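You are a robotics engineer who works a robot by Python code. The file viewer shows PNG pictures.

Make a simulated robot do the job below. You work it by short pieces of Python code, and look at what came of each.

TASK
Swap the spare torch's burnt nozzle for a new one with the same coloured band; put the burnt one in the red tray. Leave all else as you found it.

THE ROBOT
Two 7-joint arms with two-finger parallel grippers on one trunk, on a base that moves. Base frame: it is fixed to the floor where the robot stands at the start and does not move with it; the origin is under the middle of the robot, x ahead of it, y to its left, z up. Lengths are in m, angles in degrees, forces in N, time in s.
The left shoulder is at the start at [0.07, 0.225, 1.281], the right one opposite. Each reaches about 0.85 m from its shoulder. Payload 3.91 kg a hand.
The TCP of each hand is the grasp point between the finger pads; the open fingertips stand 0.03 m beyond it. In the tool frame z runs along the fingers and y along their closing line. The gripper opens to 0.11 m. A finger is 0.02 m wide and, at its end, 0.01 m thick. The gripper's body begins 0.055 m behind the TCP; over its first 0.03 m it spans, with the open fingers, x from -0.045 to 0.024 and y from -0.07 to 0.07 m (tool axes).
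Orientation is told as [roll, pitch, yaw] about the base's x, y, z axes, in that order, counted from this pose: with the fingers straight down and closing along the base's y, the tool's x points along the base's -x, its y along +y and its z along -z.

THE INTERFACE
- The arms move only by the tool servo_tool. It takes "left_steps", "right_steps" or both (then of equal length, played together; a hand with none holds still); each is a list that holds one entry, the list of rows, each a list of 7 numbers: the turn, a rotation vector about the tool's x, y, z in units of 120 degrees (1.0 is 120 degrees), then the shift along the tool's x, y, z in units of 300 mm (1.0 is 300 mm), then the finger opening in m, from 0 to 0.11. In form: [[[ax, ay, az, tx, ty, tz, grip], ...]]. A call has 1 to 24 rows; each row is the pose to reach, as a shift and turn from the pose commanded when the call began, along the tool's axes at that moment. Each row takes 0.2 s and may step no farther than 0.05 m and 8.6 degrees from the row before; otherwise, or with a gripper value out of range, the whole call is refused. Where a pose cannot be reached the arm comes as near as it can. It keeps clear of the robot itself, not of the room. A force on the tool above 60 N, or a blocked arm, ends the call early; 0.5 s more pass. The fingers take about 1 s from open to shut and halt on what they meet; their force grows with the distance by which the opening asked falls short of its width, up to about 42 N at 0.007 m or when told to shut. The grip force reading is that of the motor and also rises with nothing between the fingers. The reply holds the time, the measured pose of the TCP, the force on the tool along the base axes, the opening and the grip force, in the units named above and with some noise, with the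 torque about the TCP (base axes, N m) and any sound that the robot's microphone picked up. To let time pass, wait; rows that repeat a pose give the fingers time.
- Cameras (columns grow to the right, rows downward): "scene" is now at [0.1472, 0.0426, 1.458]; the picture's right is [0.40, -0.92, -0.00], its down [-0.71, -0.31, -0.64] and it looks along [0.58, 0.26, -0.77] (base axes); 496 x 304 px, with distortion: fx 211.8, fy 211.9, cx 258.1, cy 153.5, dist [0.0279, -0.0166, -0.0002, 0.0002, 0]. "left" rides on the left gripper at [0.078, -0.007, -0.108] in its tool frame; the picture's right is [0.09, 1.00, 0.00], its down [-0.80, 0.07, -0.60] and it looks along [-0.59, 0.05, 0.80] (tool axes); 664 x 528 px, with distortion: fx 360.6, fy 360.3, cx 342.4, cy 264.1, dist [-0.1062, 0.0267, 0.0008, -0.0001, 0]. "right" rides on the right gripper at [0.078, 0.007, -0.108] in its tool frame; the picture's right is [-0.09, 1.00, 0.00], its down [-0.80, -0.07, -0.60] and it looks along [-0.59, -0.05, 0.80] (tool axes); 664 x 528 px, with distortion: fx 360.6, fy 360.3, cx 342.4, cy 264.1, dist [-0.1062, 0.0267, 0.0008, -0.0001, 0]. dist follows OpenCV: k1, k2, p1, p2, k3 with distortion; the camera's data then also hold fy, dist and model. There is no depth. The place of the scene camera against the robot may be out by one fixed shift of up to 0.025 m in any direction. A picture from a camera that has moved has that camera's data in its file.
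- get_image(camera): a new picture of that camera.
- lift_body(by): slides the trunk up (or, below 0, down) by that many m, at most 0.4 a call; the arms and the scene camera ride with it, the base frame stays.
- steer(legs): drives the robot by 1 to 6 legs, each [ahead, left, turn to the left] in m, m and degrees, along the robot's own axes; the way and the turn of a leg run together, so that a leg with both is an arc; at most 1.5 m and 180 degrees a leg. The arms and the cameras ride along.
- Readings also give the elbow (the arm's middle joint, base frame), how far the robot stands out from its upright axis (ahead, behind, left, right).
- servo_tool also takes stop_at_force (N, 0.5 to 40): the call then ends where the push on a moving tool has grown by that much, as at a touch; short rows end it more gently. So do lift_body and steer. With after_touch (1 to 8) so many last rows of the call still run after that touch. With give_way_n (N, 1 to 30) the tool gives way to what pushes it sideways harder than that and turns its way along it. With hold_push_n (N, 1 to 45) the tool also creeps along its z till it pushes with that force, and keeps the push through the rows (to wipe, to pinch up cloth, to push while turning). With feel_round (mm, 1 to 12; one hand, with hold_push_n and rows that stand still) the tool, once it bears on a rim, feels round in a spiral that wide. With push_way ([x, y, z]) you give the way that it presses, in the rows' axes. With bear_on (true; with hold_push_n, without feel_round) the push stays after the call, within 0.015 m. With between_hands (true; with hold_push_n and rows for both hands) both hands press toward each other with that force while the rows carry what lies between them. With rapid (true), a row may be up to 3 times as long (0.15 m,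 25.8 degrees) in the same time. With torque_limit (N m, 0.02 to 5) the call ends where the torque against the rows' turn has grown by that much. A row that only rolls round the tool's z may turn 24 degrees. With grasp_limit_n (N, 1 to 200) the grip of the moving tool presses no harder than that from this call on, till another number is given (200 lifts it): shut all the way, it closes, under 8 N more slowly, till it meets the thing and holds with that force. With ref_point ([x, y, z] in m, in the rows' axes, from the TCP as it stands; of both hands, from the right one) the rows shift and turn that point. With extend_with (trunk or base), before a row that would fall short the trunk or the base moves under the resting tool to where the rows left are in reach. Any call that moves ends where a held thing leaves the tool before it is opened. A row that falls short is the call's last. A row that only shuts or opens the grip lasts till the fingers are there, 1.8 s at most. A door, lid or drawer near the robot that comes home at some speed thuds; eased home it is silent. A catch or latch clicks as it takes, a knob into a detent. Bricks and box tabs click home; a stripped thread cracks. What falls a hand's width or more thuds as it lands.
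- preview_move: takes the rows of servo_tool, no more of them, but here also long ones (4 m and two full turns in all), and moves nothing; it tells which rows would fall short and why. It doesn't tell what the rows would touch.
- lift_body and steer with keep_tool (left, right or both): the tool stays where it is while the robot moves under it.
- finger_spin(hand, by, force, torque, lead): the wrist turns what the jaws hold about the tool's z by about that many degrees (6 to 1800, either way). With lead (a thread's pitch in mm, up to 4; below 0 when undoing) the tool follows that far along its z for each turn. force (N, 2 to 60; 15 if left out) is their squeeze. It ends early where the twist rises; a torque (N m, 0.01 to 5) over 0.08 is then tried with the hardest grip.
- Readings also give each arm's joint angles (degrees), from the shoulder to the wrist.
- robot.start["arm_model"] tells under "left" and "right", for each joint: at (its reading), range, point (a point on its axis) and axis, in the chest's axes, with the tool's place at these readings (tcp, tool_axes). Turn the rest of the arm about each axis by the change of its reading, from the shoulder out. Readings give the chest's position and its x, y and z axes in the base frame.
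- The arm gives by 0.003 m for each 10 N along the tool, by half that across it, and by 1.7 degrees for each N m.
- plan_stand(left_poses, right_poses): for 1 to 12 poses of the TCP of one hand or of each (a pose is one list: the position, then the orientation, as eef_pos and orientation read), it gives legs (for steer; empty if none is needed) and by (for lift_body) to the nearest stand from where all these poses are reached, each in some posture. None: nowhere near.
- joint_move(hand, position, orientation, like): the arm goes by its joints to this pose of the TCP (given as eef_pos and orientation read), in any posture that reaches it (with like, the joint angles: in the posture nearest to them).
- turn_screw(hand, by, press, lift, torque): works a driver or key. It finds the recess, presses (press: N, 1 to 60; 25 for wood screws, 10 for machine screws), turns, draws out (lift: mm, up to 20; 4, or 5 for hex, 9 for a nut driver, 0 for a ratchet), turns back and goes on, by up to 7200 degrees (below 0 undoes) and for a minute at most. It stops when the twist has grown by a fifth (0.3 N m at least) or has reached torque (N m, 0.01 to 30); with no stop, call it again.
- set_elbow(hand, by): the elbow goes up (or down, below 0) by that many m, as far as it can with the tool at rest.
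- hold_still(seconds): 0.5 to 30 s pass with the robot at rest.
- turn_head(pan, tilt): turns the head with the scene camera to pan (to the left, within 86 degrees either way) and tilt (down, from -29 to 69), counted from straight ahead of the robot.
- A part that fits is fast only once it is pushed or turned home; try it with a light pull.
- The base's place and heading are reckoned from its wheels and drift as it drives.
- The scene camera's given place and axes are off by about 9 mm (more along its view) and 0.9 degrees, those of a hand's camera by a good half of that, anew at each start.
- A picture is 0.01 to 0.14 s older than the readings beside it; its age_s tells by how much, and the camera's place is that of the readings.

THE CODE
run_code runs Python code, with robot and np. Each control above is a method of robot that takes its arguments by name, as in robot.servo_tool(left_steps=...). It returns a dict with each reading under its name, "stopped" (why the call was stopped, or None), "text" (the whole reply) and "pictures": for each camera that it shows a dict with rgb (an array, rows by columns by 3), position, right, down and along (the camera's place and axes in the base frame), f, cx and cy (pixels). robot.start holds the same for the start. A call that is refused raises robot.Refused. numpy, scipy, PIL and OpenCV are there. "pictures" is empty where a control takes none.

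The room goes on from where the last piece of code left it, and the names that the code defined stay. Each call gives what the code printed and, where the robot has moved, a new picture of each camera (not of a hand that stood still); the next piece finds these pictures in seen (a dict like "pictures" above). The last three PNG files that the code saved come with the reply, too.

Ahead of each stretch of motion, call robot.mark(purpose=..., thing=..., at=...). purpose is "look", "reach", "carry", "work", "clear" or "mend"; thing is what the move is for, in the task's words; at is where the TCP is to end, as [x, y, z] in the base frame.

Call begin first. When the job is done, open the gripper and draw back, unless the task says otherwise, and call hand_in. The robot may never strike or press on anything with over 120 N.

Request:
begin()

```text
The code runs in /workdir/runs/start0.
time_s: 0.0
left_eef_pos: [0.3971, 0.3423, 1.1516]
left_orientation: [-0.1, 0.1, 0.0]
left_wrist_force: [0.6, -0.4, 0.4]
left_wrist_torque: [0.01, 0.05, 0.01]
left_width: 0.1101
left_gripper_force: 0.2
left_joint angles: [-10.8, 128.5, 17.7, 119.5, -72.1, 33.9, 134.9]
left_elbow: [0.1246, 0.4553, 1.4661]
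right_eef_pos: [0.3073, -0.0089, 1.0936]
right_orientation: [-0.1, 0.1, -0.1]
right_wrist_force: [0.0, -0.7, -0.5]
right_wrist_torque: [0.0, -0.02, -0.03]
right_width: 0.1098
right_gripper_force: 0.1
right_joint angles: [109.7, 17.4, -90.1, 125.3, -83.7, 18.5, -161.1]
right_elbow: [0.3436, -0.3, 1.381]
trunk travel left (down, up): [-0.776, 0.164]
robot x, y, heading: [-0.0023, 0.002, 0.1]
stands out: [0.449, 0.265, 0.539, 0.354]
chest position: [0.005, -0.0001, 1.2803]
chest axes: [[1.0, 0.0, -0.0033], [0.0, 1.0, -0.0014], [0.0033, 0.0014, 1.0]]
head pan, tilt: [23.7, 50.3]
at 0 s; pictures: scene, right, left
```

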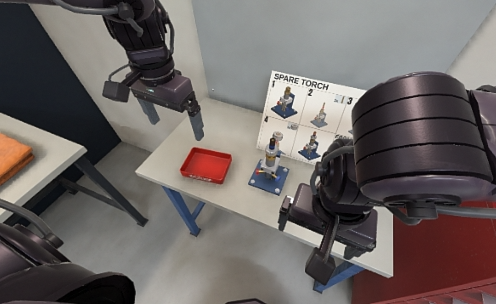

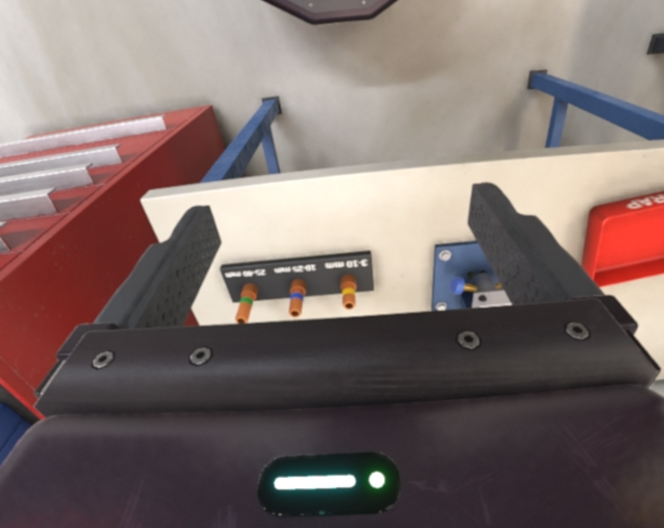

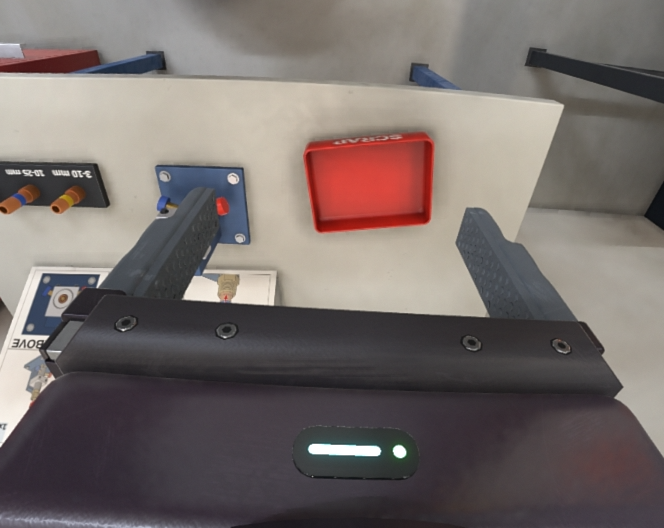

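```python
from PIL import Image
import cv2, json
S=robot.start
print(S.keys())
for k,p in S['pictures'].items():
    print(k,{a:b for a,b in p.items() if a!='rgb'})
print(S['arm_model'])
def save(p,name,box=None,s=3,rot=False):
    im=Image.fromarray(p['rgb'])
    if box: im=im.crop(box)
    im=im.resize((int(im.width*s),int(im.height*s)),Image.LANCZOS)
    if rot: im=im.rotate(180)
    im.save(name)
save(S['pictures']['scene'],'a.png',(230,50,400,220),6)
save(S['pictures']['left'],'b.png',(0,130,332,440),3,True)
```

```text
dict_keys(['stopped', 'text', 'time_s', 'left_eef_pos', 'left_orientation', 'left_wrist_force', 'left_wrist_torque', 'left_width', 'left_gripper_force', 'left_joint angles', 'left_elbow', 'right_eef_pos', 'right_orientation', 'right_wrist_force', 'right_wrist_torque', 'right_width', 'right_gripper_force', 'right_joint angles', 'right_elbow', 'trunk travel left (down, up)', 'robot x, y, heading', 'stands out', 'chest position', 'chest axes', 'head pan, tilt', 'pictures', 'arm_model'])
scene {'position': array([0.1472, 0.0426, 1.458 ]), 'right': array([ 4.013e-01, -9.160e-01, -1.000e-04]), 'down': array([-0.7064, -0.3094, -0.6366]), 'along': array([ 0.5831,  0.2555, -0.7712]), 'f': 211.8, 'cx': 258.1, 'cy': 153.5, 'fy': 211.9, 'dist': array([ 0.0279, -0.0166, -0.0002,  0.0002,  0.    ]), 'model': 'radial', 'age_s': 0.018}
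right {'position': array([ 0.2308, -0.0019,  1.2017]), 'right': array([ 0.0869,  0.9962, -0.0019]), 'down': array([ 0.8018, -0.0689,  0.5937]), 'along': array([ 0.5913, -0.0531, -0.8047]), 'f': 360.6, 'cx': 342.4, 'cy': 264.1, 'fy': 360.3, 'dist': array([-1.062e-01,  2.670e-02,  8.000e-04, -1.000e-04,  0.000e+00]), 'model': 'radial', 'age_s': 0.018}
left {'position': array([0.3182, 0.3349, 1.258 ]), 'right': array([-0.087 ,  0.9962, -0.001 ]), 'down': array([0.802 , 0.0707, 0.5931]), 'along': array([ 0.5909,  0.0507, -0.8052]), 'f': 360.6, 'cx': 342.4, 'cy': 264.1, 'fy': 360.3, 'dist': array([-1.062e-01,  2.670e-02,  8.000e-04, -1.000e-04,  0.000e+00]), 'model': 'radial', 'age_s': 0.039}
{'left': {'at': [-10.78, 128.5, 17.7, 119.53, -72.13, 33.91, 134.89], 'range': [[-66.0, 170.0], [-23.0, 147.0], [-147.0, 147.0], [2.0, 144.0], [-84.0, 84.0], [-115.0, 115.0], [-172.0, 172.0]], 'point': [[0.0658, 0.1532, 0.0006], [0.0658, 0.2232, 0.0007], [0.076, 0.2936, 0.0559], [0.1197, 0.4539, 0.1858], [0.3583, 0.3089, 0.1255], [0.3882, 0.3387, 0.0635], [0.3885, 0.3388, 0.0085]], 'axis': [[0.0, -1.0, -0.0014], [0.983, 0.0003, -0.1837], [-0.1144, -0.7817, -0.6131], [0.162, 0.5942, -0.7878], [-0.5826, -0.5868, -0.5624], [-0.7083, 0.7059, -0.0028], [-0.0057, -0.0018, 1.0]], 'slides': [False, False, False, False, False, False, False], 'tcp': [0.3893, 0.339, -0.1265], 'tool_axes': [[-1.0, 0.0002, -0.0057], [0.0001, 1.0, 0.0018], [0.0057, 0.0018, -1.0]]}, 'right': {'at': [109.67, 17.39, -90.07, 125.31, -83.68, 18.51, -161.06], 'range': [[-66.0, 170.0], [-23.0, 147.0], [-147.0, 147.0], [2.0, 144.0], [-84.0, 84.0], [-115.0, 115.0], [-172.0, 172.0]], 'point': [[0.0658, -0.1568, 0.0002], [0.0658, -0.2268, 0.0001], [0.1465, -0.2537, 0.0292], [0.3406, -0.2975, 0.0993], [0.2761, -0.0201, 0.0761], [0.299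, -0.0123, 0.0051], [0.2994, -0.0122, -0.0499]], 'axis': [[0.0, -1.0, -0.0014], [0.3398, 0.0013, -0.9405], [0.8975, -0.2993, 0.3239], [-0.3395, -0.0002, 0.9406], [0.8951, 0.3074, 0.3231], [-0.3248, 0.9458, -0.0001], [0.0057, 0.0019, -1.0]], 'slides': [False, False, False, False, False, False, False], 'tcp': [0.3001, -0.0119, -0.1849], 'tool_axes': [[-1.0, -0.0002, -0.0057], [-0.0002, 1.0, 0.0019], [0.0057, 0.0019, -1.0]]}}
at 0 s; pictures: a.png, b.png
```

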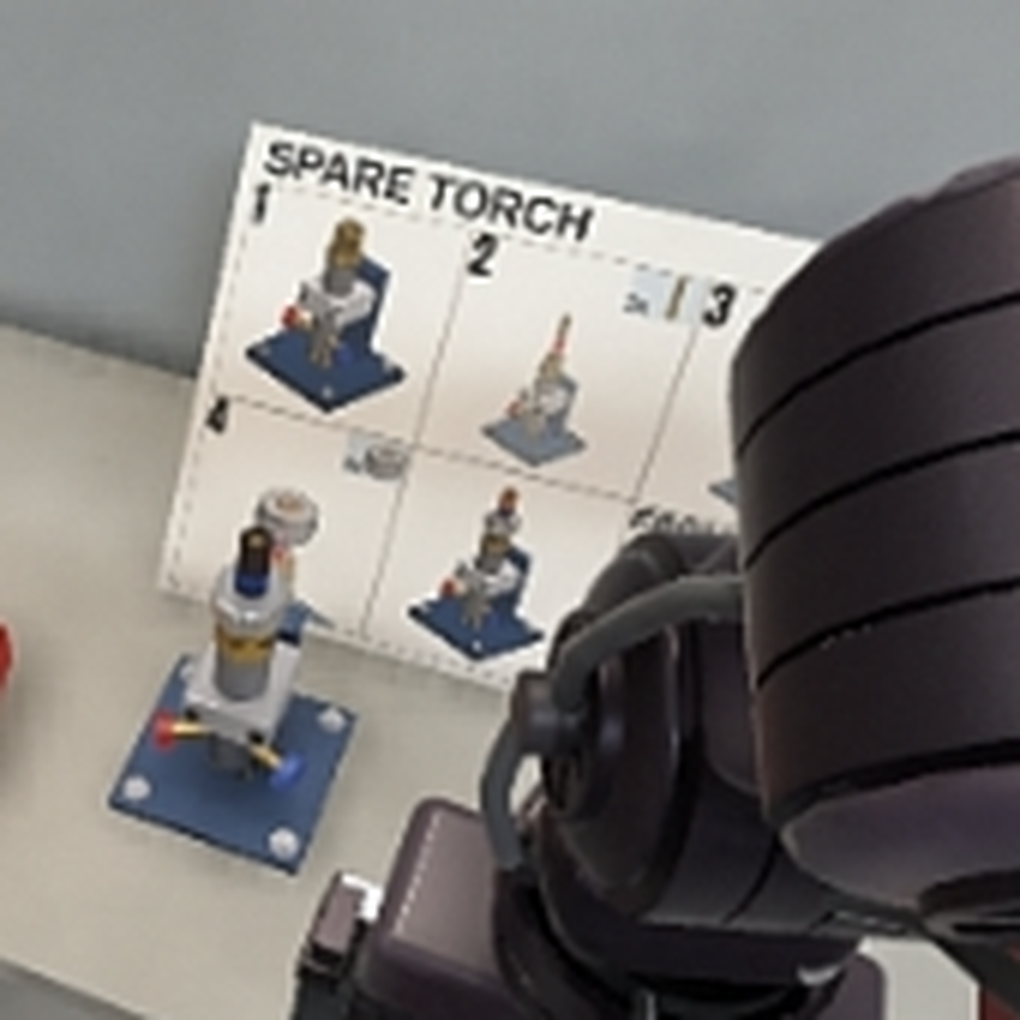

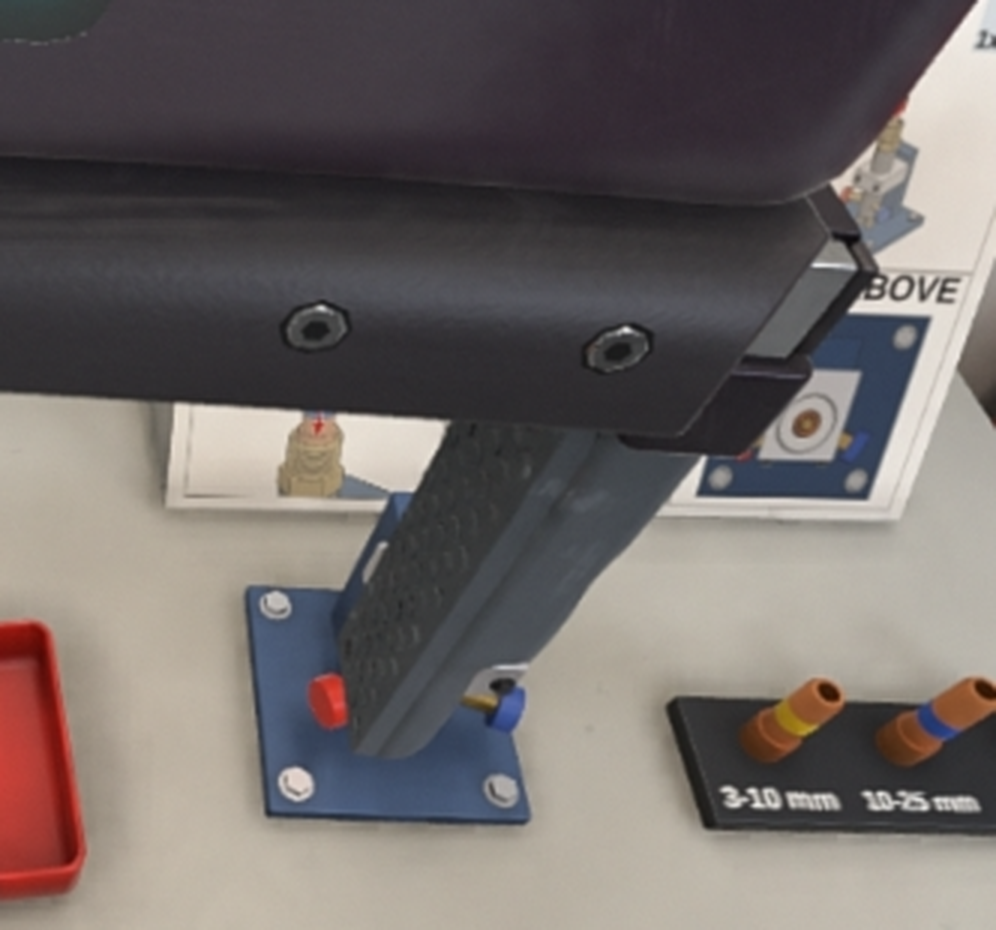

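```python
from scipy.spatial.transform import Rotation as Rot
def Kof(p): return np.array([[p['f'],0,p['cx']],[0,p['fy'],p['cy']],[0,0,1.]])
def ray(p,uv):
    x,y=cv2.undistortPointsIter(np.array([[uv]],float),Kof(p),np.array(p['dist'],float),None,None,(3,50,1e-9))[0,0]
    d=x*np.array(p['right'])+y*np.array(p['down'])+np.array(p['along'])
    return np.array(p['position'],float),d/np.linalg.norm(d)
def tri(*obs):
    A=np.zeros((3,3));b=np.zeros(3);rs=[]
    for p,uv in obs:
        o,d=ray(p,uv);M=np.eye(3)-np.outer(d,d);A+=M;b+=M@o;rs.append((o,M))
    X=np.linalg.solve(A,b)
    return X.round(4),[round(float(np.linalg.norm(M@(X-o))),4) for o,M in rs]
def onz(p,uv,z):
    o,d=ray(p,uv);return (o+d*(z-o[2])/d[2]).round(4)
def proj(p,X):
    X=np.atleast_2d(X)-np.array(p['position'])
    C=X@np.array([p['right'],p['down'],p['along']]).T
    return cv2.projectPoints(C.astype(float),np.zeros(3),np.zeros(3),Kof(p),np.array(p['dist'],float))[0][:,0]
P=S['pictures'];sc,L,R=P['scene'],P['left'],P['right']
print('bolt NR',tri((sc,(276.7,190)),(L,(165,176)),(R,(444,255))),tri((L,(165,176)),(R,(444,255))))
print('bolt NL',tri((sc,(252.3,181.2)),(L,(233,178))))
print('bolt FR',tri((sc,(284.7,169)),(R,(441,306))))
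print('blue knob',tri((sc,(277,178)),(L,(163,203)),(R,(457,286))))
print('yellow tip',tri((L,(57,208.5)),(R,(349,305))))
print('blue tip',tri((L,(4,209)),(R,(295,312.5))))
save(R,'a.png',(200,220,540,340),4,True)
```

```text
bolt NR (array([0.5147, 0.1188, 0.8132]), [0.0136, 0.0055, 0.0105]) (array([0.5222, 0.1104, 0.8032]), [0.0019, 0.0019])
bolt NL (array([0.4993, 0.2159, 0.8404]), [0.0046, 0.0046])
bolt FR (array([0.6531, 0.1355, 0.7563]), [0.0102, 0.0102])
blue knob (array([0.5352, 0.1285, 0.853 ]), [0.0134, 0.0044, 0.0107])
yellow tip (array([ 0.5539, -0.0224,  0.8553]), [0.0014, 0.0014])
blue tip (array([ 0.5556, -0.0935,  0.8618]), [0.0016, 0.0016])
at 0 s; pictures: a.png
```

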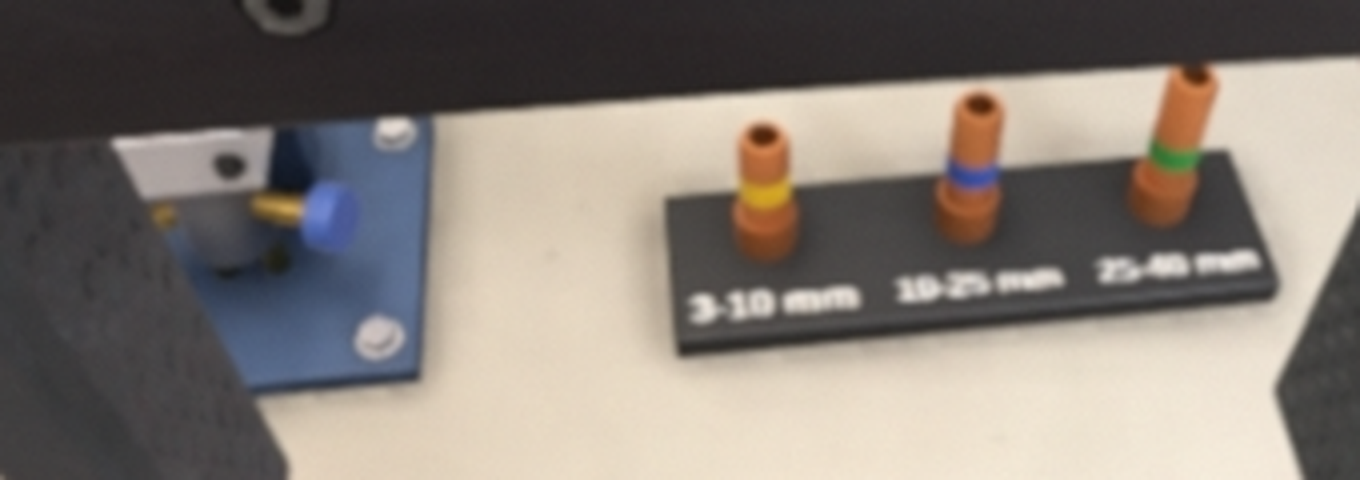

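```python
zt=0.79
for n,uv in dict(NL=(233,178),NR=(165,176),FL=(240,238)).items(): print(n,onz(L,uv,0.803))
for n,uv in dict(NR=(444,255),FR=(441,306)).items(): print(n,onz(R,uv,0.803))
for n,uv in dict(NL=(252.3,181.2),NR=(276.7,190),FR=(284.7,169)).items(): print('sc',n,onz(sc,uv,0.803))
print('edge',onz(L,(563,103),zt),onz(L,(100,76),zt),onz(R,(142,198),zt))
print('tray',[onz(L,uv,zt+0.03) for uv in [(305,150),(433,138),(430,223),(317,232)]])
print('card',onz(L,(277,270),zt),onz(L,(33,267),zt))
for z in (0.96,0.98,1.0,1.02,1.04): print(z,onz(sc,(272.2,139.3),z),onz(sc,(271.7,70.5),z))
print(robot.plan_stand(left_poses=[[0.56,0.16,1.0,0,0,0],[0.56,0.16,1.1,0,0,0],[0.55,0.36,0.86,0,0,0],[0.555,-0.0935,0.86,0,0,0]],right_poses=[[0.56,0.16,0.97,0,0,0],[0.56,0.16,1.1,0,0,0]]))
```

```text
NL [0.5209 0.2037 0.803 ]
NR [0.5243 0.1093 0.803 ]
FL [0.617  0.2062 0.803 ]
NR [0.5202 0.1107 0.803 ]
FR [0.6153 0.114  0.803 ]
sc NL [0.515  0.2267 0.803 ]
sc NR [0.5166 0.1333 0.803 ]
sc FR [0.6132 0.137  0.803 ]
edge [0.384  0.6208 0.79  ] [0.4015 0.043  0.79  ] [ 0.4052 -0.2777  0.79  ]
tray [array([0.4691, 0.3012, 0.82  ]), array([0.4396, 0.4558, 0.82  ]), array([0.5575, 0.4785, 0.82  ]), array([0.5864, 0.3217, 0.82  ])]
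card [0.683  0.2587 0.79  ] [ 0.7148 -0.1735  0.79  ]
0.96 [0.5964 0.1897 0.96  ] [0.9894 0.3451 0.96  ]
0.98 [0.5783 0.1838 0.98  ] [0.9555 0.333  0.98  ]
1.0 [0.5603 0.1779 1.    ] [0.9217 0.3208 1.    ]
1.02 [0.5423 0.172  1.02  ] [0.8879 0.3087 1.02  ]
1.04 [0.5242 0.1661 1.04  ] [0.8541 0.2965 1.04  ]
{'stopped': None, 'text': 'legs: [[0.225, 0.0, 0.0]]\nby: 0.1', 'legs': [[0.225, 0.0, 0.0]], 'by': 0.1, 'pictures': {}}
at 0 s; pictures: scene
```

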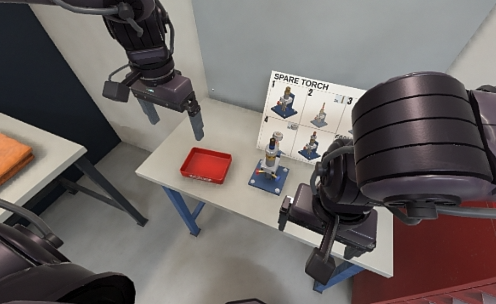

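```python
from scipy.optimize import least_squares
AM=S['arm_model']
R0=np.diag([-1.,1,-1])
def Rrpy(o): return Rot.from_euler('xyz',o,degrees=True).as_matrix()@R0
def fk(h,q):
    m=AM[h];Rm=np.eye(3);t=np.zeros(3);pts=[]
    for i in range(7):
        a=np.array(m['axis'][i]);a/=np.linalg.norm(a);p=np.array(m['point'][i])
        pts.append(Rm@p+t)
        r=Rot.from_rotvec(a*np.radians(q[i]-m['at'][i])).as_matrix()
        t=t+Rm@(p-r@p);Rm=Rm@r
    return Rm@np.array(m['tcp'])+t,Rm@np.array(m['tool_axes']).T,pts
def ik(h,pos,o,chest,q0=None):
    m=AM[h];rg=np.array(m['range']);q0=np.array(m['at'] if q0 is None else q0,float)
    Rt=Rrpy(o);pt=np.array(pos)-np.array(chest)
    def f(q):
        p,Rm,_=fk(h,q);return np.r_[(p-pt)*1000,np.degrees(Rot.from_matrix(Rm@Rt.T).as_rotvec())*3,(q-q0)*0.002]
    r=least_squares(f,np.clip(q0,rg[:,0]+.1,rg[:,1]-.1),bounds=(rg[:,0],rg[:,1]))
    return r.x.round(0),round(float(np.linalg.norm(r.fun[:6])),1),(fk(h,r.x)[2][3]+chest).round(2)
for ch in ([0.005,0,1.28],[0.105,0,1.28],[0.155,0,1.28],[0.155,0,1.38],[0.155,0.1,1.38],[0.23,0,1.38]):
    print(ch)
    for h,p,o in [('left',[0.56,0.16,1.0],0),('left',[0.56,0.16,1.1],0),('left',[0.51,0.39,0.86],0),('left',[0.555,-0.093,0.86],0),('left',[0.555,-0.093,1.0],0),('right',[0.56,0.16,0.98],45),('right',[0.56,0.16,1.08],45),('right',[0.555,-0.093,0.86],45),('right',[0.51,0.39,0.86],45)]:
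        print('  ',h,p,*ik(h,p,[0,0,o],np.array(ch)))
print('base front',onz(R,(330,22),0.25),onz(R,(330,22),0.1))
print('feet',onz(R,(272,105),0),onz(R,(538,80),0),onz(L,(419,72),0),onz(L,(156,60),0))
```

```text
[0.005, 0, 1.28]
   left [0.56, 0.16, 1.0] [-66. 147.  51.  93. -55.  17. 150.] 31.9 [0.31 0.37 1.38]
   left [0.56, 0.16, 1.1] [-66. 147.  69.  87. -78.  20. 143.] 19.7 [0.31 0.37 1.38]
   left [0.51, 0.39, 0.86] [-66. 147.   7.  87. -18.  21. 144.] 15.2 [0.31 0.38 1.37]
   left [0.555, -0.093, 0.86] [-66. 147.  42. 112. -19.   2. 165.] 218.8 [0.31 0.38 1.37]
   left [0.555, -0.093, 1.0] [-66. 147.  57. 109. -32.   7. 169.] 158.7 [0.31 0.37 1.38]
   right [0.56, 0.16, 0.98] [ 120.  -23. -147.   71.  -10.   37. -172.] 99.5 [ 0.31 -0.1   1.4 ]
   right [0.56, 0.16, 1.08] [ 130.  -23. -147.   68.   -3.   52. -172.] 77.5 [ 0.29 -0.1   1.44]
   right [0.555, -0.093, 0.86] [ 110.  -12. -147.   96.  -45.   -6. -172.] 159.4 [ 0.35 -0.15  1.36]
   right [0.51, 0.39, 0.86] [  91.  -23. -143.   54.    3.   26. -172.] 202.2 [ 0.34 -0.1   1.27]
[0.105, 0, 1.28]
   left [0.56, 0.16, 1.0] [-63. 147.  52. 108. -62.  15. 161.] 0.0 [0.41 0.37 1.39]
   left [0.56, 0.16, 1.1] [-49. 147.  53. 109. -67.  28. 161.] 0.0 [0.37 0.37 1.44]
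   left [0.51, 0.39, 0.86] [-63. 127.  16. 101. -37.   7. 131.] 0.0 [0.34 0.46 1.35]
   left [0.555, -0.093, 0.86] [-66. 147.  42. 120. -21.  -1. 169.] 192.7 [0.41 0.38 1.37]
   left [0.555, -0.093, 1.0] [-66. 147.  59. 118. -36.   6. 172.] 133.2 [0.41 0.37 1.38]
   right [0.56, 0.16, 0.98] [ 127.  -23. -147.   83.   -1.   37. -172.] 69.7 [ 0.4  -0.1   1.43]
   right [0.56, 0.16, 1.08] [ 140.  -23. -146.   82.    7.   50. -172.] 45.2 [ 0.36 -0.1   1.48]
   right [0.555, -0.093, 0.86] [ 116.  -18. -147.  110.  -42.   -6. -172.] 119.3 [ 0.43 -0.12  1.39]
   right [0.51, 0.39, 0.86] [  95.  -23. -133.   69.  -11.   16. -172.] 188.4 [ 0.44 -0.1   1.29]
[0.155, 0, 1.28]
   left [0.56, 0.16, 1.0] [-55. 147.  44. 120. -55.  14. 169.] 0.0 [0.44 0.37 1.42]
   left [0.56, 0.16, 1.1] [-38. 147.  44. 122. -58.  30. 170.] 0.0 [0.39 0.37 1.48]
   left [0.51, 0.39, 0.86] [-57. 119.  10. 110. -39.   0. 128.] 0.0 [0.36 0.48 1.35]
   left [0.555, -0.093, 0.86] [-66. 147.  42. 124. -21.  -2. 171.] 184.5 [0.46 0.38 1.37]
   left [0.555, -0.093, 1.0] [-66. 147.  59. 122. -36.   5. 172.] 126.7 [0.46 0.37 1.38]
   right [0.56, 0.16, 0.98] [ 132.  -23. -140.   93.   -7.   31. -172.] 61.9 [ 0.43 -0.1   1.45]
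   right [0.56, 0.16, 1.08] [ 146.  -23. -139.   92.    0.   45. -172.] 35.7 [ 0.38 -0.1   1.5 ]
   right [0.555, -0.093, 0.86] [ 119.  -23. -147.  116.  -38.   -6. -172.] 98.6 [ 0.47 -0.1   1.4 ]
   right [0.51, 0.39, 0.86] [  95.  -23. -128.   75.  -17.   11. -172.] 183.7 [ 0.49 -0.1   1.29]
[0.155, 0, 1.38]
   left [0.56, 0.16, 1.0] [-66. 147.  36. 116. -41.   2. 164.] 19.6 [0.46 0.38 1.47]
   left [0.56, 0.16, 1.1] [-55. 147.  44. 120. -55.  14. 169.] 0.0 [0.44 0.37 1.52]
   left [0.51, 0.39, 0.86] [  7.  62. -34.  90. -65. -28.  94.] 0.0 [0.26 0.48 1.23]
   left [0.555, -0.093, 0.86] [-66. 147.  33. 124. -14.  -4. 166.] 247.0 [0.46 0.38 1.47]
   left [0.555, -0.093, 1.0] [-66. 147.  46. 124. -24.  -1. 172.] 163.7 [0.46 0.37 1.47]
   right [0.56, 0.16, 0.98] [ 114.  -23. -145.   88.  -10.   21. -172.] 87.9 [ 0.47 -0.1   1.48]
   right [0.56, 0.16, 1.08] [ 132.  -23. -140.   93.   -7.   31. -172.] 61.9 [ 0.43 -0.1   1.55]
   right [0.555, -0.093, 0.86] [  93.  -15. -147.  102.  -53.  -20. -172.] 123.7 [ 0.51 -0.14  1.38]
   right [0.51, 0.39, 0.86] [  81.  -23. -137.   66.  -10.    9. -172.] 211.6 [ 0.49 -0.1   1.32]
[0.155, 0.1, 1.38]
   left [0.56, 0.16, 1.0] [-66. 147.  41. 120. -34.   0. 169.] 70.4 [0.46 0.48 1.47]
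   left [0.56, 0.16, 1.1] [-66. 147.  60. 119. -57.  10. 172.] 35.0 [0.46 0.47 1.48]
   left [0.51, 0.39, 0.86] [-66. 147.   1. 114.  -9.  -3. 150.] 68.7 [0.46 0.49 1.47]
   left [0.555, -0.093, 0.86] [-66. 147.  38. 126. -13.  -4. 170.] 312.7 [0.46 0.48 1.47]
   left [0.555, -0.093, 1.0] [-66. 147.  49. 126. -20.  -1. 172.] 234.2 [0.46 0.47 1.48]
   right [0.56, 0.16, 0.98] [ 121.  -23. -147.  100.  -16.   14. -172.] 74.0 [0.46 0.   1.51]
   right [0.56, 0.16, 1.08] [ 140.  -23. -147.  105.   -2.   28. -172.] 50.4 [0.41 0.   1.58]
   right [0.555, -0.093, 0.86] [  85.   -2. -147.  106.  -67.  -37. -172.] 144.4 [ 0.52 -0.1   1.34]
   right [0.51, 0.39, 0.86] [  86.  -23. -142.   72.  -12.   10. -172.] 161.1 [0.49 0.   1.35]
[0.23, 0, 1.38]
   left [0.56, 0.16, 1.0] [-66. 147.  35. 127. -43.  -6. 172.] 10.1 [0.54 0.38 1.47]
   left [0.56, 0.16, 1.1] [-66. 134.  60. 133. -69.   4. 172.] 5.6 [0.5  0.43 1.46]
   left [0.51, 0.39, 0.86] [-13.  71. -27. 103. -54. -26.  97.] 0.0 [0.29 0.5  1.28]
   left [0.555, -0.093, 0.86] [-66. 147.  31. 130. -14.  -6. 168.] 241.5 [0.54 0.38 1.47]
   left [0.555, -0.093, 1.0] [-66. 147.  45. 131. -23.  -4. 172.] 158.6 [0.54 0.37 1.47]
   right [0.56, 0.16, 0.98] [ 115.  -23. -134.   99.  -25.   10. -172.] 76.5 [ 0.55 -0.1   1.48]
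   right [0.56, 0.16, 1.08] [ 135.  -23. -129.  103.  -18.   24. -172.] 47.2 [ 0.5  -0.1   1.56]
   right [0.555, -0.093, 0.86] [  91.  -18. -147.  109.  -54.  -23. -172.] 96.9 [ 0.58 -0.13  1.37]
   right [0.51, 0.39, 0.86] [  79.  -23. -131.   74.  -19.    1. -172.] 207.9 [ 0.56 -0.1   1.31]
base front [ 0.2481 -0.0333  0.25  ] [ 0.2508 -0.0383  0.1   ]
feet [ 0.4665 -0.2497  0.    ] [0.4508 0.592  0.    ] [0.4606 0.5913 0.    ] [ 0.4861 -0.249   0.    ]
at 0 s; pictures: none, as the robot has not moved
```

```python
import time
def rod(a,th):
    K=np.array([[0,-a[2],a[1]],[a[2],0,-a[0]],[-a[1],a[0],0]]);return np.eye(3)+np.sin(th)*K+(1-np.cos(th))*K@K
AX={h:np.array(AM[h]['axis'])/np.linalg.norm(AM[h]['axis'],axis=1)[:,None] for h in AM}
PT={h:np.array(AM[h]['point']) for h in AM}
def fk(h,q):
    m=AM[h];Rm=np.eye(3);t=np.zeros(3);pts=[]
    for i in range(7):
        p=PT[h][i];pts.append(Rm@p+t);r=rod(AX[h][i],np.radians(q[i]-m['at'][i]))
        t=t+Rm@(p-r@p);Rm=Rm@r
    return Rm@np.array(m['tcp'])+t,Rm@np.array(m['tool_axes']).T,pts
def ikz(h,pos,chest,q0):
    rg=np.array(AM[h]['range'])[:6];pt=np.array(pos)-chest;mid=rg.mean(1);hw=(rg[:,1]-rg[:,0])/2
    def f(q):
        p,Rm,_=fk(h,np.r_[q,0]);return np.r_[(p-pt)*1000,(Rm[:,2]-[0,0,-1])*200,1.0*((q-mid)/hw)**3]
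    r=least_squares(f,np.clip(q0[:6],rg[:,0]+.1,rg[:,1]-.1),bounds=(rg[:,0],rg[:,1]),max_nfev=60)
    p,Rm,pts=fk(h,np.r_[r.x,0]);yaw=np.degrees(np.arctan2(-Rm[1,0],-Rm[0,0]))
    return r.x.round(0),round(float(np.linalg.norm(r.fun[:6])),1),(pts[3]+chest).round(2),'yaw0',round(yaw)
t=time.time()
for ch in ([0.005,0,1.28],[0.125,0,1.28],[0.125,0.1,1.28],[0.175,0,1.38]):
    print(ch)
    for h,p in [('left',[0.56,0.16,1.0]),('left',[0.56,0.16,1.1]),('left',[0.51,0.39,0.86]),('left',[0.555,-0.093,0.86]),('left',[0.555,-0.093,1.0]),('right',[0.56,0.16,0.98]),('right',[0.56,0.16,1.1]),('right',[0.555,-0.093,0.86]),('right',[0.51,0.39,0.86])]:
        q0=np.array([40,30,-50,100,-50,-20,0.]) if h=='left' else np.array([40,30,-50,100,-50,-20,0.])
        print('  ',h,p,*ikz(h,p,np.array(ch),q0),'|',*ikz(h,p,np.array(ch),np.array(AM[h]['at'])))
print(time.time()-t)
```

```text
[0.005, 0, 1.28]
   left [0.56, 0.16, 1.0] [ 108.   24. -124.   80.  -67.   21.] 0.0 [0.34 0.33 1.36] yaw0 -146 | [-66. 147.  52.  93. -57.  17.] 35.0 [0.31 0.37 1.38] yaw0 -150
   left [0.56, 0.16, 1.1] [ 123.   21. -130.   82.  -68.   34.] 0.0 [0.32 0.32 1.43] yaw0 -147 | [-66. 147.  69.  87. -79.  20.] 21.8 [0.31 0.37 1.38] yaw0 -143
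   left [0.51, 0.39, 0.86] [  77.   55. -100.   72.  -68.   -1.] 0.0 [0.25 0.46 1.23] yaw0 -108 | [-66. 147.   7.  87. -19.  22.] 15.9 [0.31 0.38 1.37] yaw0 -144
   left [0.555, -0.093, 0.86] [ 51. -19. -26.  30. -53. -78.] 0.0 [0.3  0.12 1.12] yaw0 -83 | [-66. 147.  44. 112. -22.   3.] 225.4 [0.31 0.37 1.37] yaw0 -164
   left [0.555, -0.093, 1.0] [ 103.  -20. -127.   47.  -66.   37.] 0.0 [0.34 0.11 1.33] yaw0 -160 | [-66. 147.  58. 109. -36.   8.] 167.9 [0.31 0.37 1.38] yaw0 -167
   right [0.56, 0.16, 0.98] [  95.  -23. -117.   39.  -67.   24.] 29.4 [ 0.34 -0.09  1.3 ] yaw0 157 | [  95.  -23. -117.   39.  -67.   24.] 29.4 [ 0.34 -0.09  1.3 ] yaw0 157
   right [0.56, 0.16, 1.1] [ 118.  -23. -130.   50.  -55.   50.] 28.2 [ 0.32 -0.1   1.4 ] yaw0 174 | [ 118.  -23. -130.   50.  -55.   50.] 28.2 [ 0.32 -0.1   1.4 ] yaw0 174
   right [0.555, -0.093, 0.86] [  82.   13. -111.   62.  -67.    4.] 0.0 [ 0.36 -0.28  1.24] yaw0 141 | [  84.   12. -114.   62.  -65.    6.] 0.0 [ 0.37 -0.27  1.24] yaw0 142
   right [0.51, 0.39, 0.86] [ 49. -23. -69.  44. -40. -42.] 146.0 [ 0.28 -0.09  1.11] yaw0 118 | [ 49. -23. -69.  44. -40. -42.] 146.0 [ 0.28 -0.09  1.11] yaw0 118
[0.125, 0, 1.28]
   left [0.56, 0.16, 1.0] [ 113.   37. -122.  112.  -67.   11.] 0.0 [0.42 0.39 1.37] yaw0 -161 | [-60. 147.  48. 113. -59.  15.] 0.0 [0.42 0.37 1.4 ] yaw0 -164
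   left [0.56, 0.16, 1.1] [ 131.   36. -125.  114.  -69.   27.] 0.0 [0.39 0.38 1.44] yaw0 -163 | [-45. 146.  50. 114. -64.  29.] 0.0 [0.38 0.38 1.46] yaw0 -164
   left [0.51, 0.39, 0.86] [ 67.  75. -93. 101. -66. -10.] 0.0 [0.28 0.51 1.24] yaw0 -114 | [-60. 126.  12. 105. -36.   5.] 0.0 [0.35 0.46 1.35] yaw0 -131
   left [0.555, -0.093, 0.86] [  82.   -9. -113.   68.  -67.    1.] 0.0 [0.48 0.16 1.23] yaw0 -169 | [-66. 147.  43. 122. -24.  -1.] 195.4 [0.43 0.37 1.37] yaw0 -170
   left [0.555, -0.093, 1.0] [ 109.   -8. -116.   84.  -63.   22.] 0.0 [0.47 0.17 1.37] yaw0 177 | [-66. 147.  62. 120. -41.   7.] 137.6 [0.43 0.37 1.38] yaw0 -177
   right [0.56, 0.16, 0.98] [ 102.  -22. -115.   64.  -67.   23.] 0.0 [ 0.46 -0.1   1.33] yaw0 178 | [ 103.  -22. -116.   64.  -67.   24.] 0.0 [ 0.46 -0.1   1.33] yaw0 178
   right [0.56, 0.16, 1.1] [ 124.  -21. -117.   70.  -62.   43.] 0.0 [ 0.42 -0.1   1.43] yaw0 -176 | [ 124.  -21. -117.   70.  -62.   43.] 0.0 [ 0.42 -0.1   1.43] yaw0 -176
   right [0.555, -0.093, 0.86] [  86.   24. -115.   95.  -63.   -6.] 0.0 [ 0.47 -0.33  1.25] yaw0 161 | [  86.   24. -115.   95.  -63.   -6.] 0.0 [ 0.47 -0.33  1.25] yaw0 161
   right [0.51, 0.39, 0.86] [ 36. -23. -69.  56. -39. -56.] 120.2 [ 0.36 -0.09  1.07] yaw0 116 | [ 36. -23. -69.  56. -39. -56.] 120.2 [ 0.36 -0.09  1.07] yaw0 116
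[0.125, 0.1, 1.28]
   left [0.56, 0.16, 1.0] [ 112.   19. -120.  105.  -63.   15.] 0.0 [0.46 0.4  1.38] yaw0 -174 | [-66. 147.  60. 115. -57.  10.] 43.6 [0.43 0.47 1.38] yaw0 -171
   left [0.56, 0.16, 1.1] [ 129.   19. -120.  107.  -64.   30.] 0.0 [0.42 0.41 1.45] yaw0 -175 | [-66. 147.  78. 112. -77.  18.] 28.5 [0.43 0.47 1.38] yaw0 -170
   left [0.51, 0.39, 0.86] [  76.   64. -104.  108.  -66.  -14.] 0.0 [0.33 0.58 1.24] yaw0 -132 | [-66. 138.  21. 112. -36.   0.] 0.0 [0.41 0.52 1.36] yaw0 -148
   left [0.555, -0.093, 0.86] [ 59. -23. -74.  38. -79. -38.] 12.9 [0.43 0.19 1.15] yaw0 -142 | [-66. 147.  47. 123. -21.  -1.] 264.8 [0.43 0.47 1.37] yaw0 -173
   left [0.555, -0.093, 1.0] [ 91. -23. -96.  54. -84.   5.] 6.7 [0.46 0.19 1.29] yaw0 -167 | [-66. 147.  62. 122. -32.   5.] 207.7 [0.43 0.47 1.38] yaw0 -179
   right [0.56, 0.16, 0.98] [ 107.   -3. -117.   87.  -63.   18.] 0.0 [ 0.48 -0.09  1.36] yaw0 -180 | [ 107.   -3. -117.   87.  -63.   18.] 0.0 [ 0.48 -0.09  1.36] yaw0 -180
   right [0.56, 0.16, 1.1] [ 126.   -2. -116.   91.  -62.   36.] 0.0 [ 0.44 -0.1   1.45] yaw0 -176 | [ 126.   -2. -116.   91.  -62.   36.] 0.0 [ 0.44 -0.1   1.45] yaw0 -176
   right [0.555, -0.093, 0.86] [  84.   42. -112.  100.  -65.   -9.] 0.0 [ 0.42 -0.31  1.25] yaw0 147 | [  84.   42. -112.  100.  -65.   -9.] 0.0 [ 0.42 -0.31  1.25] yaw0 147
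   right [0.51, 0.39, 0.86] [ 46. -23. -68.  50. -65. -53.] 61.1 [0.39 0.01 1.1 ] yaw0 135 | [ 46. -23. -68.  50. -65. -53.] 61.1 [0.39 0.01 1.1 ] yaw0 135
[0.175, 0, 1.38]
   left [0.56, 0.16, 1.0] [  93.   41. -117.  114.  -66.   -8.] 0.0 [0.48 0.41 1.38] yaw0 -160 | [-66. 147.  36. 119. -43.   0.] 17.3 [0.48 0.38 1.47] yaw0 -166
   left [0.56, 0.16, 1.1] [ 114.   41. -122.  122.  -67.    8.] 0.0 [0.46 0.41 1.47] yaw0 -168 | [-56. 144.  47. 124. -57.  11.] 0.0 [0.46 0.39 1.51] yaw0 -171
   left [0.51, 0.39, 0.86] [ 34.  72. -74.  96. -52. -18.] 0.0 [0.31 0.5  1.29] yaw0 -105 | [ 10.  68. -43.  94. -59. -24.] 0.0 [0.28 0.5  1.26] yaw0 -98
   left [0.555, -0.093, 0.86] [ 26.  -7. -48.  61. -66. -74.] 0.0 [0.38 0.17 1.12] yaw0 -112 | [-66. 147.  33. 126. -17.  -5.] 249.4 [0.48 0.38 1.47] yaw0 -168
   left [0.555, -0.093, 1.0] [  92.   -7. -115.   85.  -65.    4.] 0.0 [0.54 0.17 1.38] yaw0 177 | [-66. 147.  48. 126. -29.  -1.] 168.3 [0.48 0.37 1.48] yaw0 -176
   right [0.56, 0.16, 0.98] [  18.  -18.  -52.   76.   15. -102.] 0.0 [ 0.34 -0.12  1.12] yaw0 39 | [  83.  -20. -111.   64.  -71.    2.] 0.0 [ 0.51 -0.11  1.34] yaw0 175
   right [0.56, 0.16, 1.1] [ 108.  -19. -113.   78.  -65.   23.] 0.0 [ 0.51 -0.11  1.46] yaw0 -171 | [ 108.  -19. -113.   78.  -65.   23.] 0.0 [ 0.51 -0.11  1.46] yaw0 -171
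   right [0.555, -0.093, 0.86] [  62.   27. -103.   89.  -63.  -24.] 0.0 [ 0.48 -0.34  1.25] yaw0 149 | [  63.   27. -105.   89.  -62.  -24.] 0.0 [ 0.48 -0.34  1.25] yaw0 150
   right [0.51, 0.39, 0.86] [ 25. -23. -73.  51. -23. -54.] 118.5 [ 0.36 -0.09  1.14] yaw0 102 | [ 25. -23. -73.  51. -23. -54.] 118.5 [ 0.36 -0.09  1.14] yaw0 102
2.0060975551605225
at 0 s; pictures: none, as the robot has not moved
```

```python
def show(r,keys=None):
    print(r['text'])
robot.mark(purpose="reach",thing="spare torch's nozzle nut",at=[0.447,0.026,1.094])
r=robot.steer(legs=[[0.14,0.035,0]]);show(r)
V1={c:robot.get_image(camera=c)['pictures'][c] for c in ('scene','left','right')}
```

```text
time_s: 2.1
left_eef_pos: [0.5345, 0.3763, 1.1506]
left_orientation: [-0.1, 0.1, -0.1]
left_wrist_force: [0.4, 0.4, 0.2]
left_wrist_torque: [0.03, -0.03, 0.0]
left_width: 0.1101
left_gripper_force: 0.2
left_joint angles: [-10.8, 128.5, 17.7, 119.5, -72.2, 34.0, 134.8]
left_elbow: [0.2606, 0.4869, 1.4683]
right_eef_pos: [0.4442, 0.0239, 1.0928]
right_orientation: [-0.1, 0.2, -0.2]
right_wrist_force: [0.4, -0.1, -0.3]
right_wrist_torque: [-0.01, -0.01, -0.01]
right_width: 0.1098
right_gripper_force: 0.0
right_joint angles: [109.7, 17.4, -90.0, 125.3, -83.7, 18.6, -161.1]
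right_elbow: [0.4811, -0.2619, 1.3785]
trunk travel left (down, up): [-0.776, 0.164]
robot x, y, heading: [0.1354, 0.0384, -0.1]
stands out: [0.45, 0.265, 0.54, 0.354]
chest position: [0.1407, 0.0368, 1.2802]
chest axes: [[1.0, -0.0021, -0.004], [0.0021, 1.0, -0.0015], [0.004, 0.0015, 1.0]]
head pan, tilt: [23.7, 50.3]
at 2 s; pictures: scene, right, left
```

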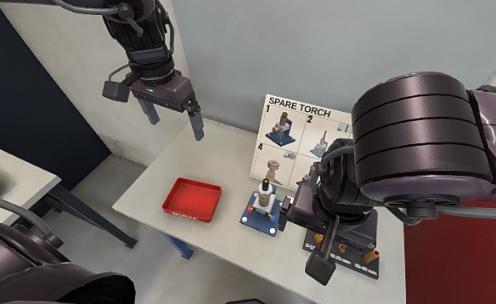

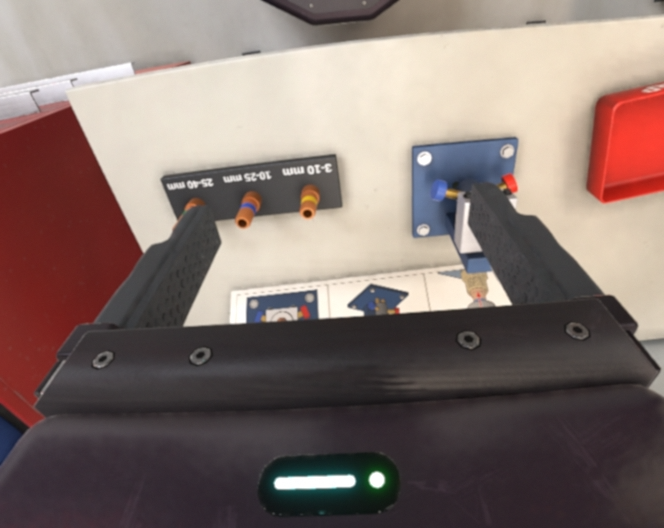

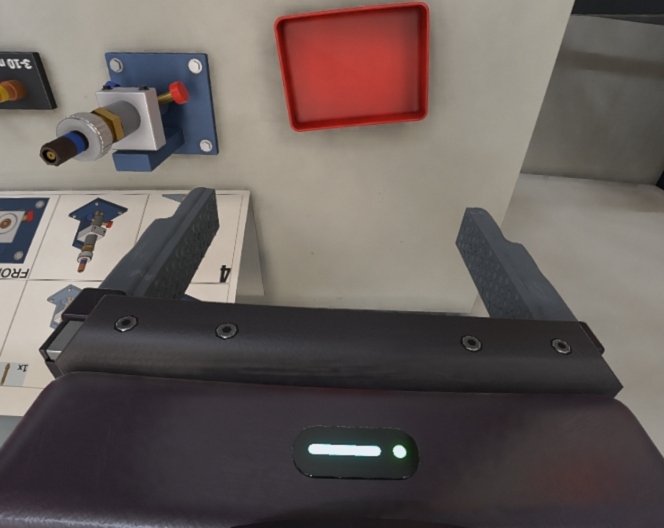

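```python
from PIL import ImageDraw
def avg(c,n=6):
    ps=[robot.get_image(camera=c)['pictures'][c] for _ in range(n)]
    p=dict(ps[-1]);p['rgb']=np.mean([q['rgb'] for q in ps],0).round().astype(np.uint8)
    for k in('position','right','down','along'): p[k]=np.mean([q[k] for q in ps],0)
    return p
def zoom(p,name,box,s=6,pts=None,step=10,gam=1.0):
    im=Image.fromarray((255*(p['rgb']/255.)**gam).astype(np.uint8)).crop(box);im=im.resize((im.width*s,im.height*s),Image.BICUBIC);d=ImageDraw.Draw(im)
    for u in range(-(-box[0]//step)*step,box[2],step):
        x=(u-box[0]+.5)*s;d.line([x,0,x,8],fill='red');d.text((x+2,8),str(u),fill='red')
    for v in range(-(-box[1]//step)*step,box[3],step):
        y=(v-box[1]+.5)*s;d.line([0,y,8,y],fill='red');d.text((10,y-5),str(v),fill='red')
    if pts is not None:
        for u,v in proj(p,pts):
            x,y=(u-box[0]+.5)*s,(v-box[1]+.5)*s;d.ellipse([x-1,y-1,x+1,y+1],fill='lime')
    im.save(name)
V1={c:avg(c) for c in ('scene','left','right')}
zoom(V1['left'],'a.png',(30,40,230,180),6)
zoom(V1['scene'],'b.png',(230,140,330,240),10)
save(V1['left'],'c.png',(0,180,270,420),4,True)
```

```text
at 2 s; pictures: a.png, b.png, c.png
```

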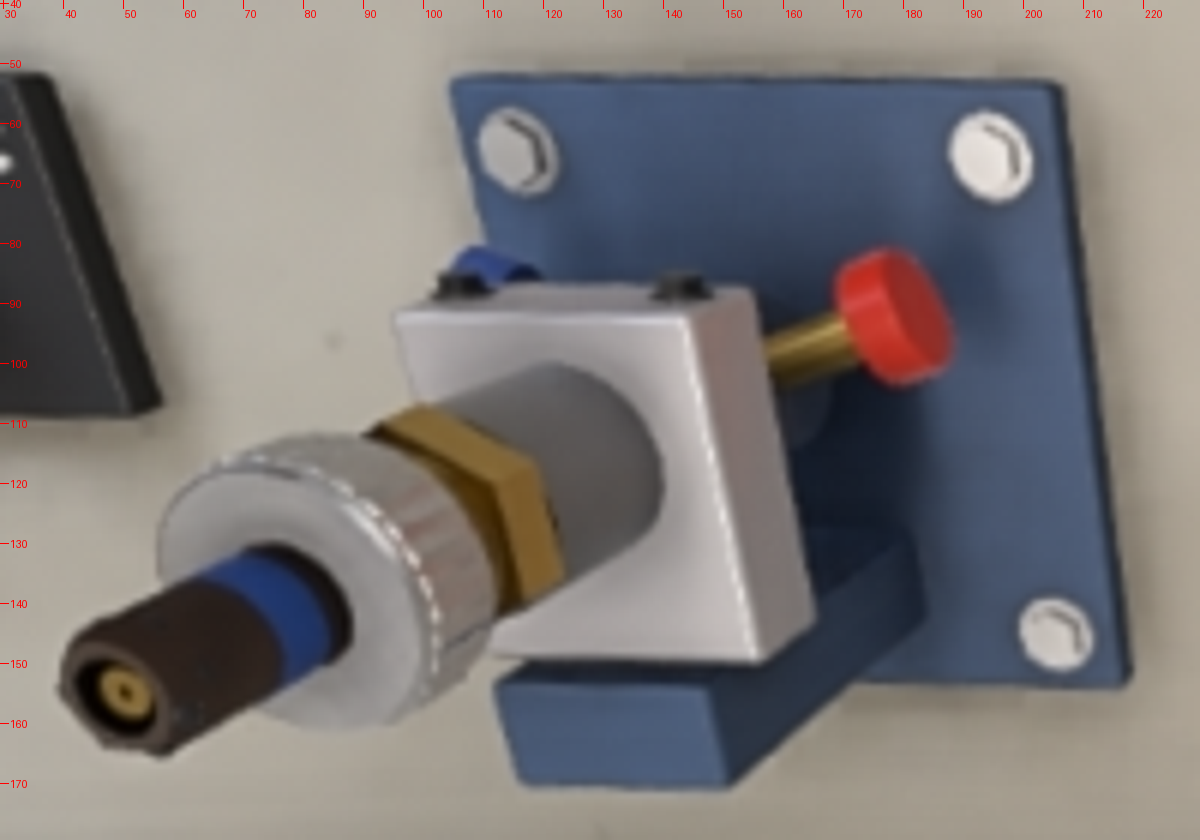

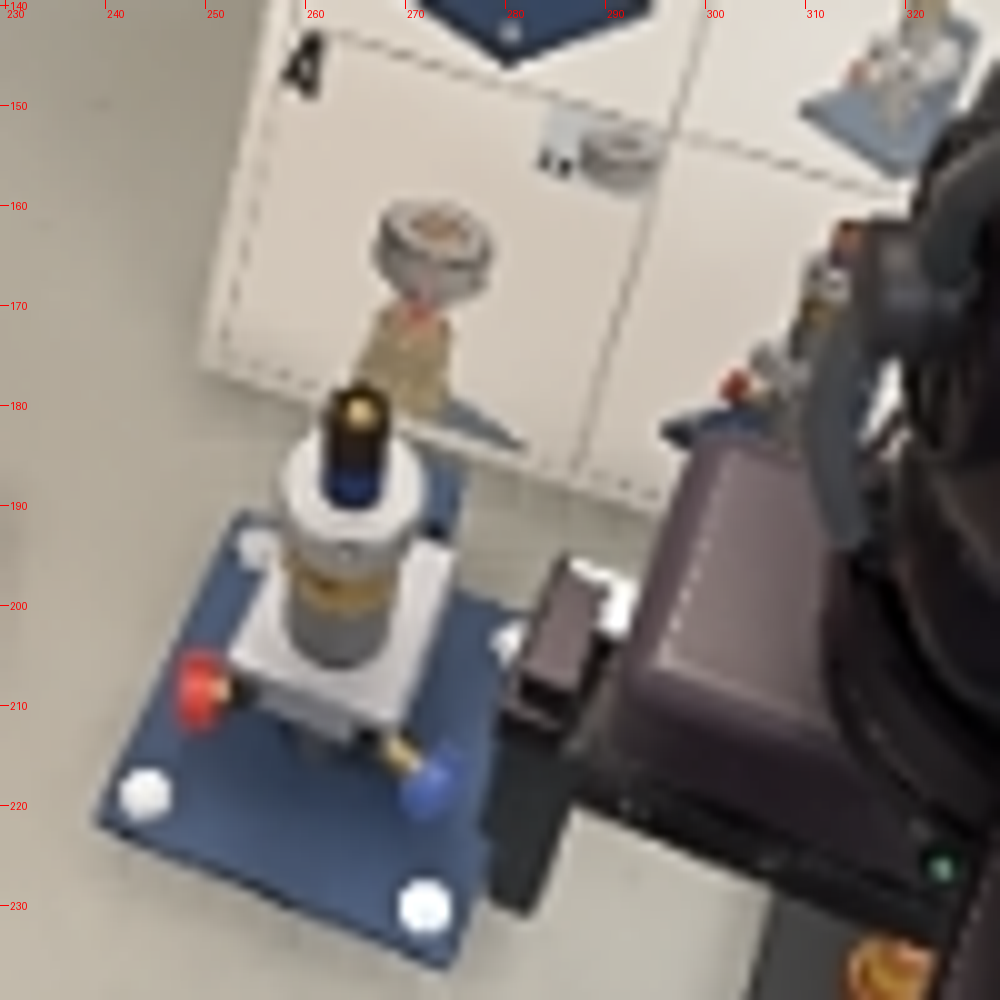

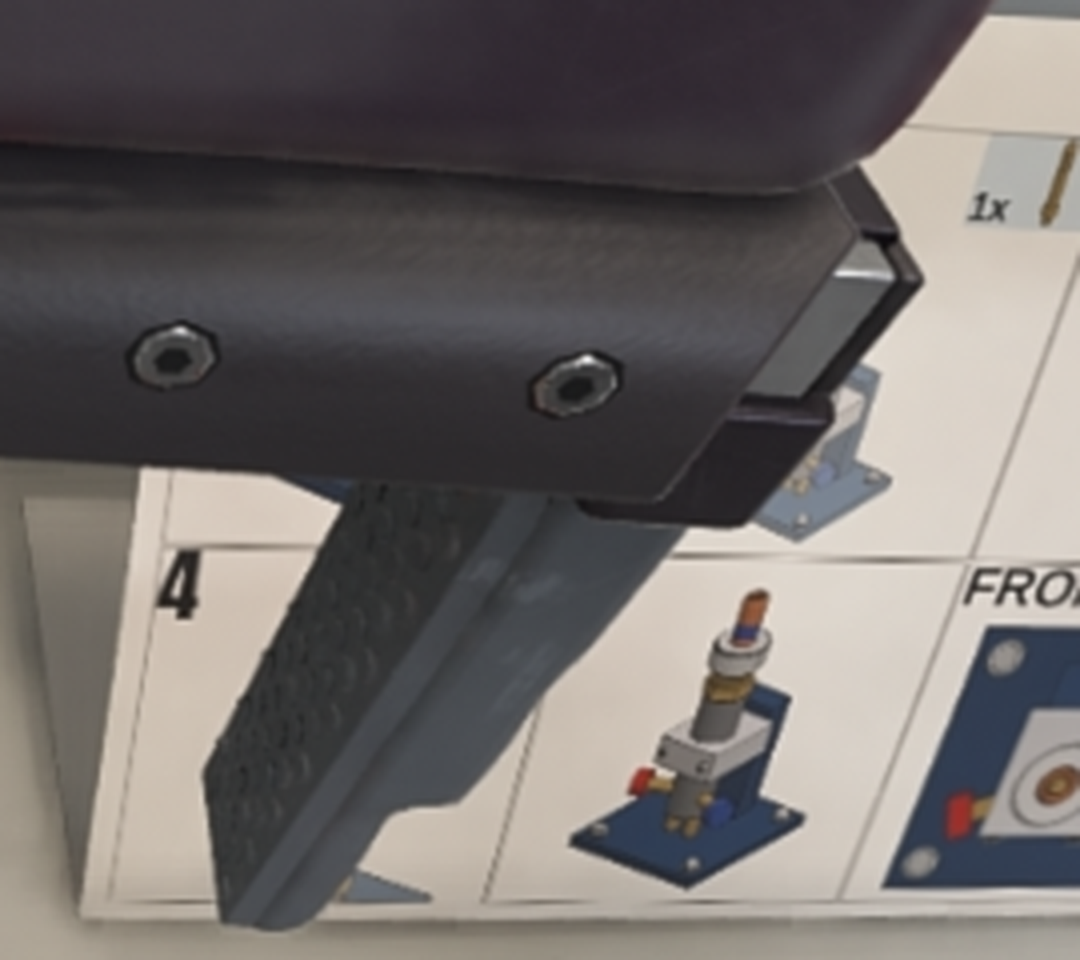

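```python
zoom(V1['right'],'a.png',(395,125,545,285),7)
zoom(V1['right'],'b.png',(150,140,350,245),6)
zoom(L,'c.png',(0,150,260,255),5)
```

```text
at 2 s; pictures: a.png, b.png, c.png
```

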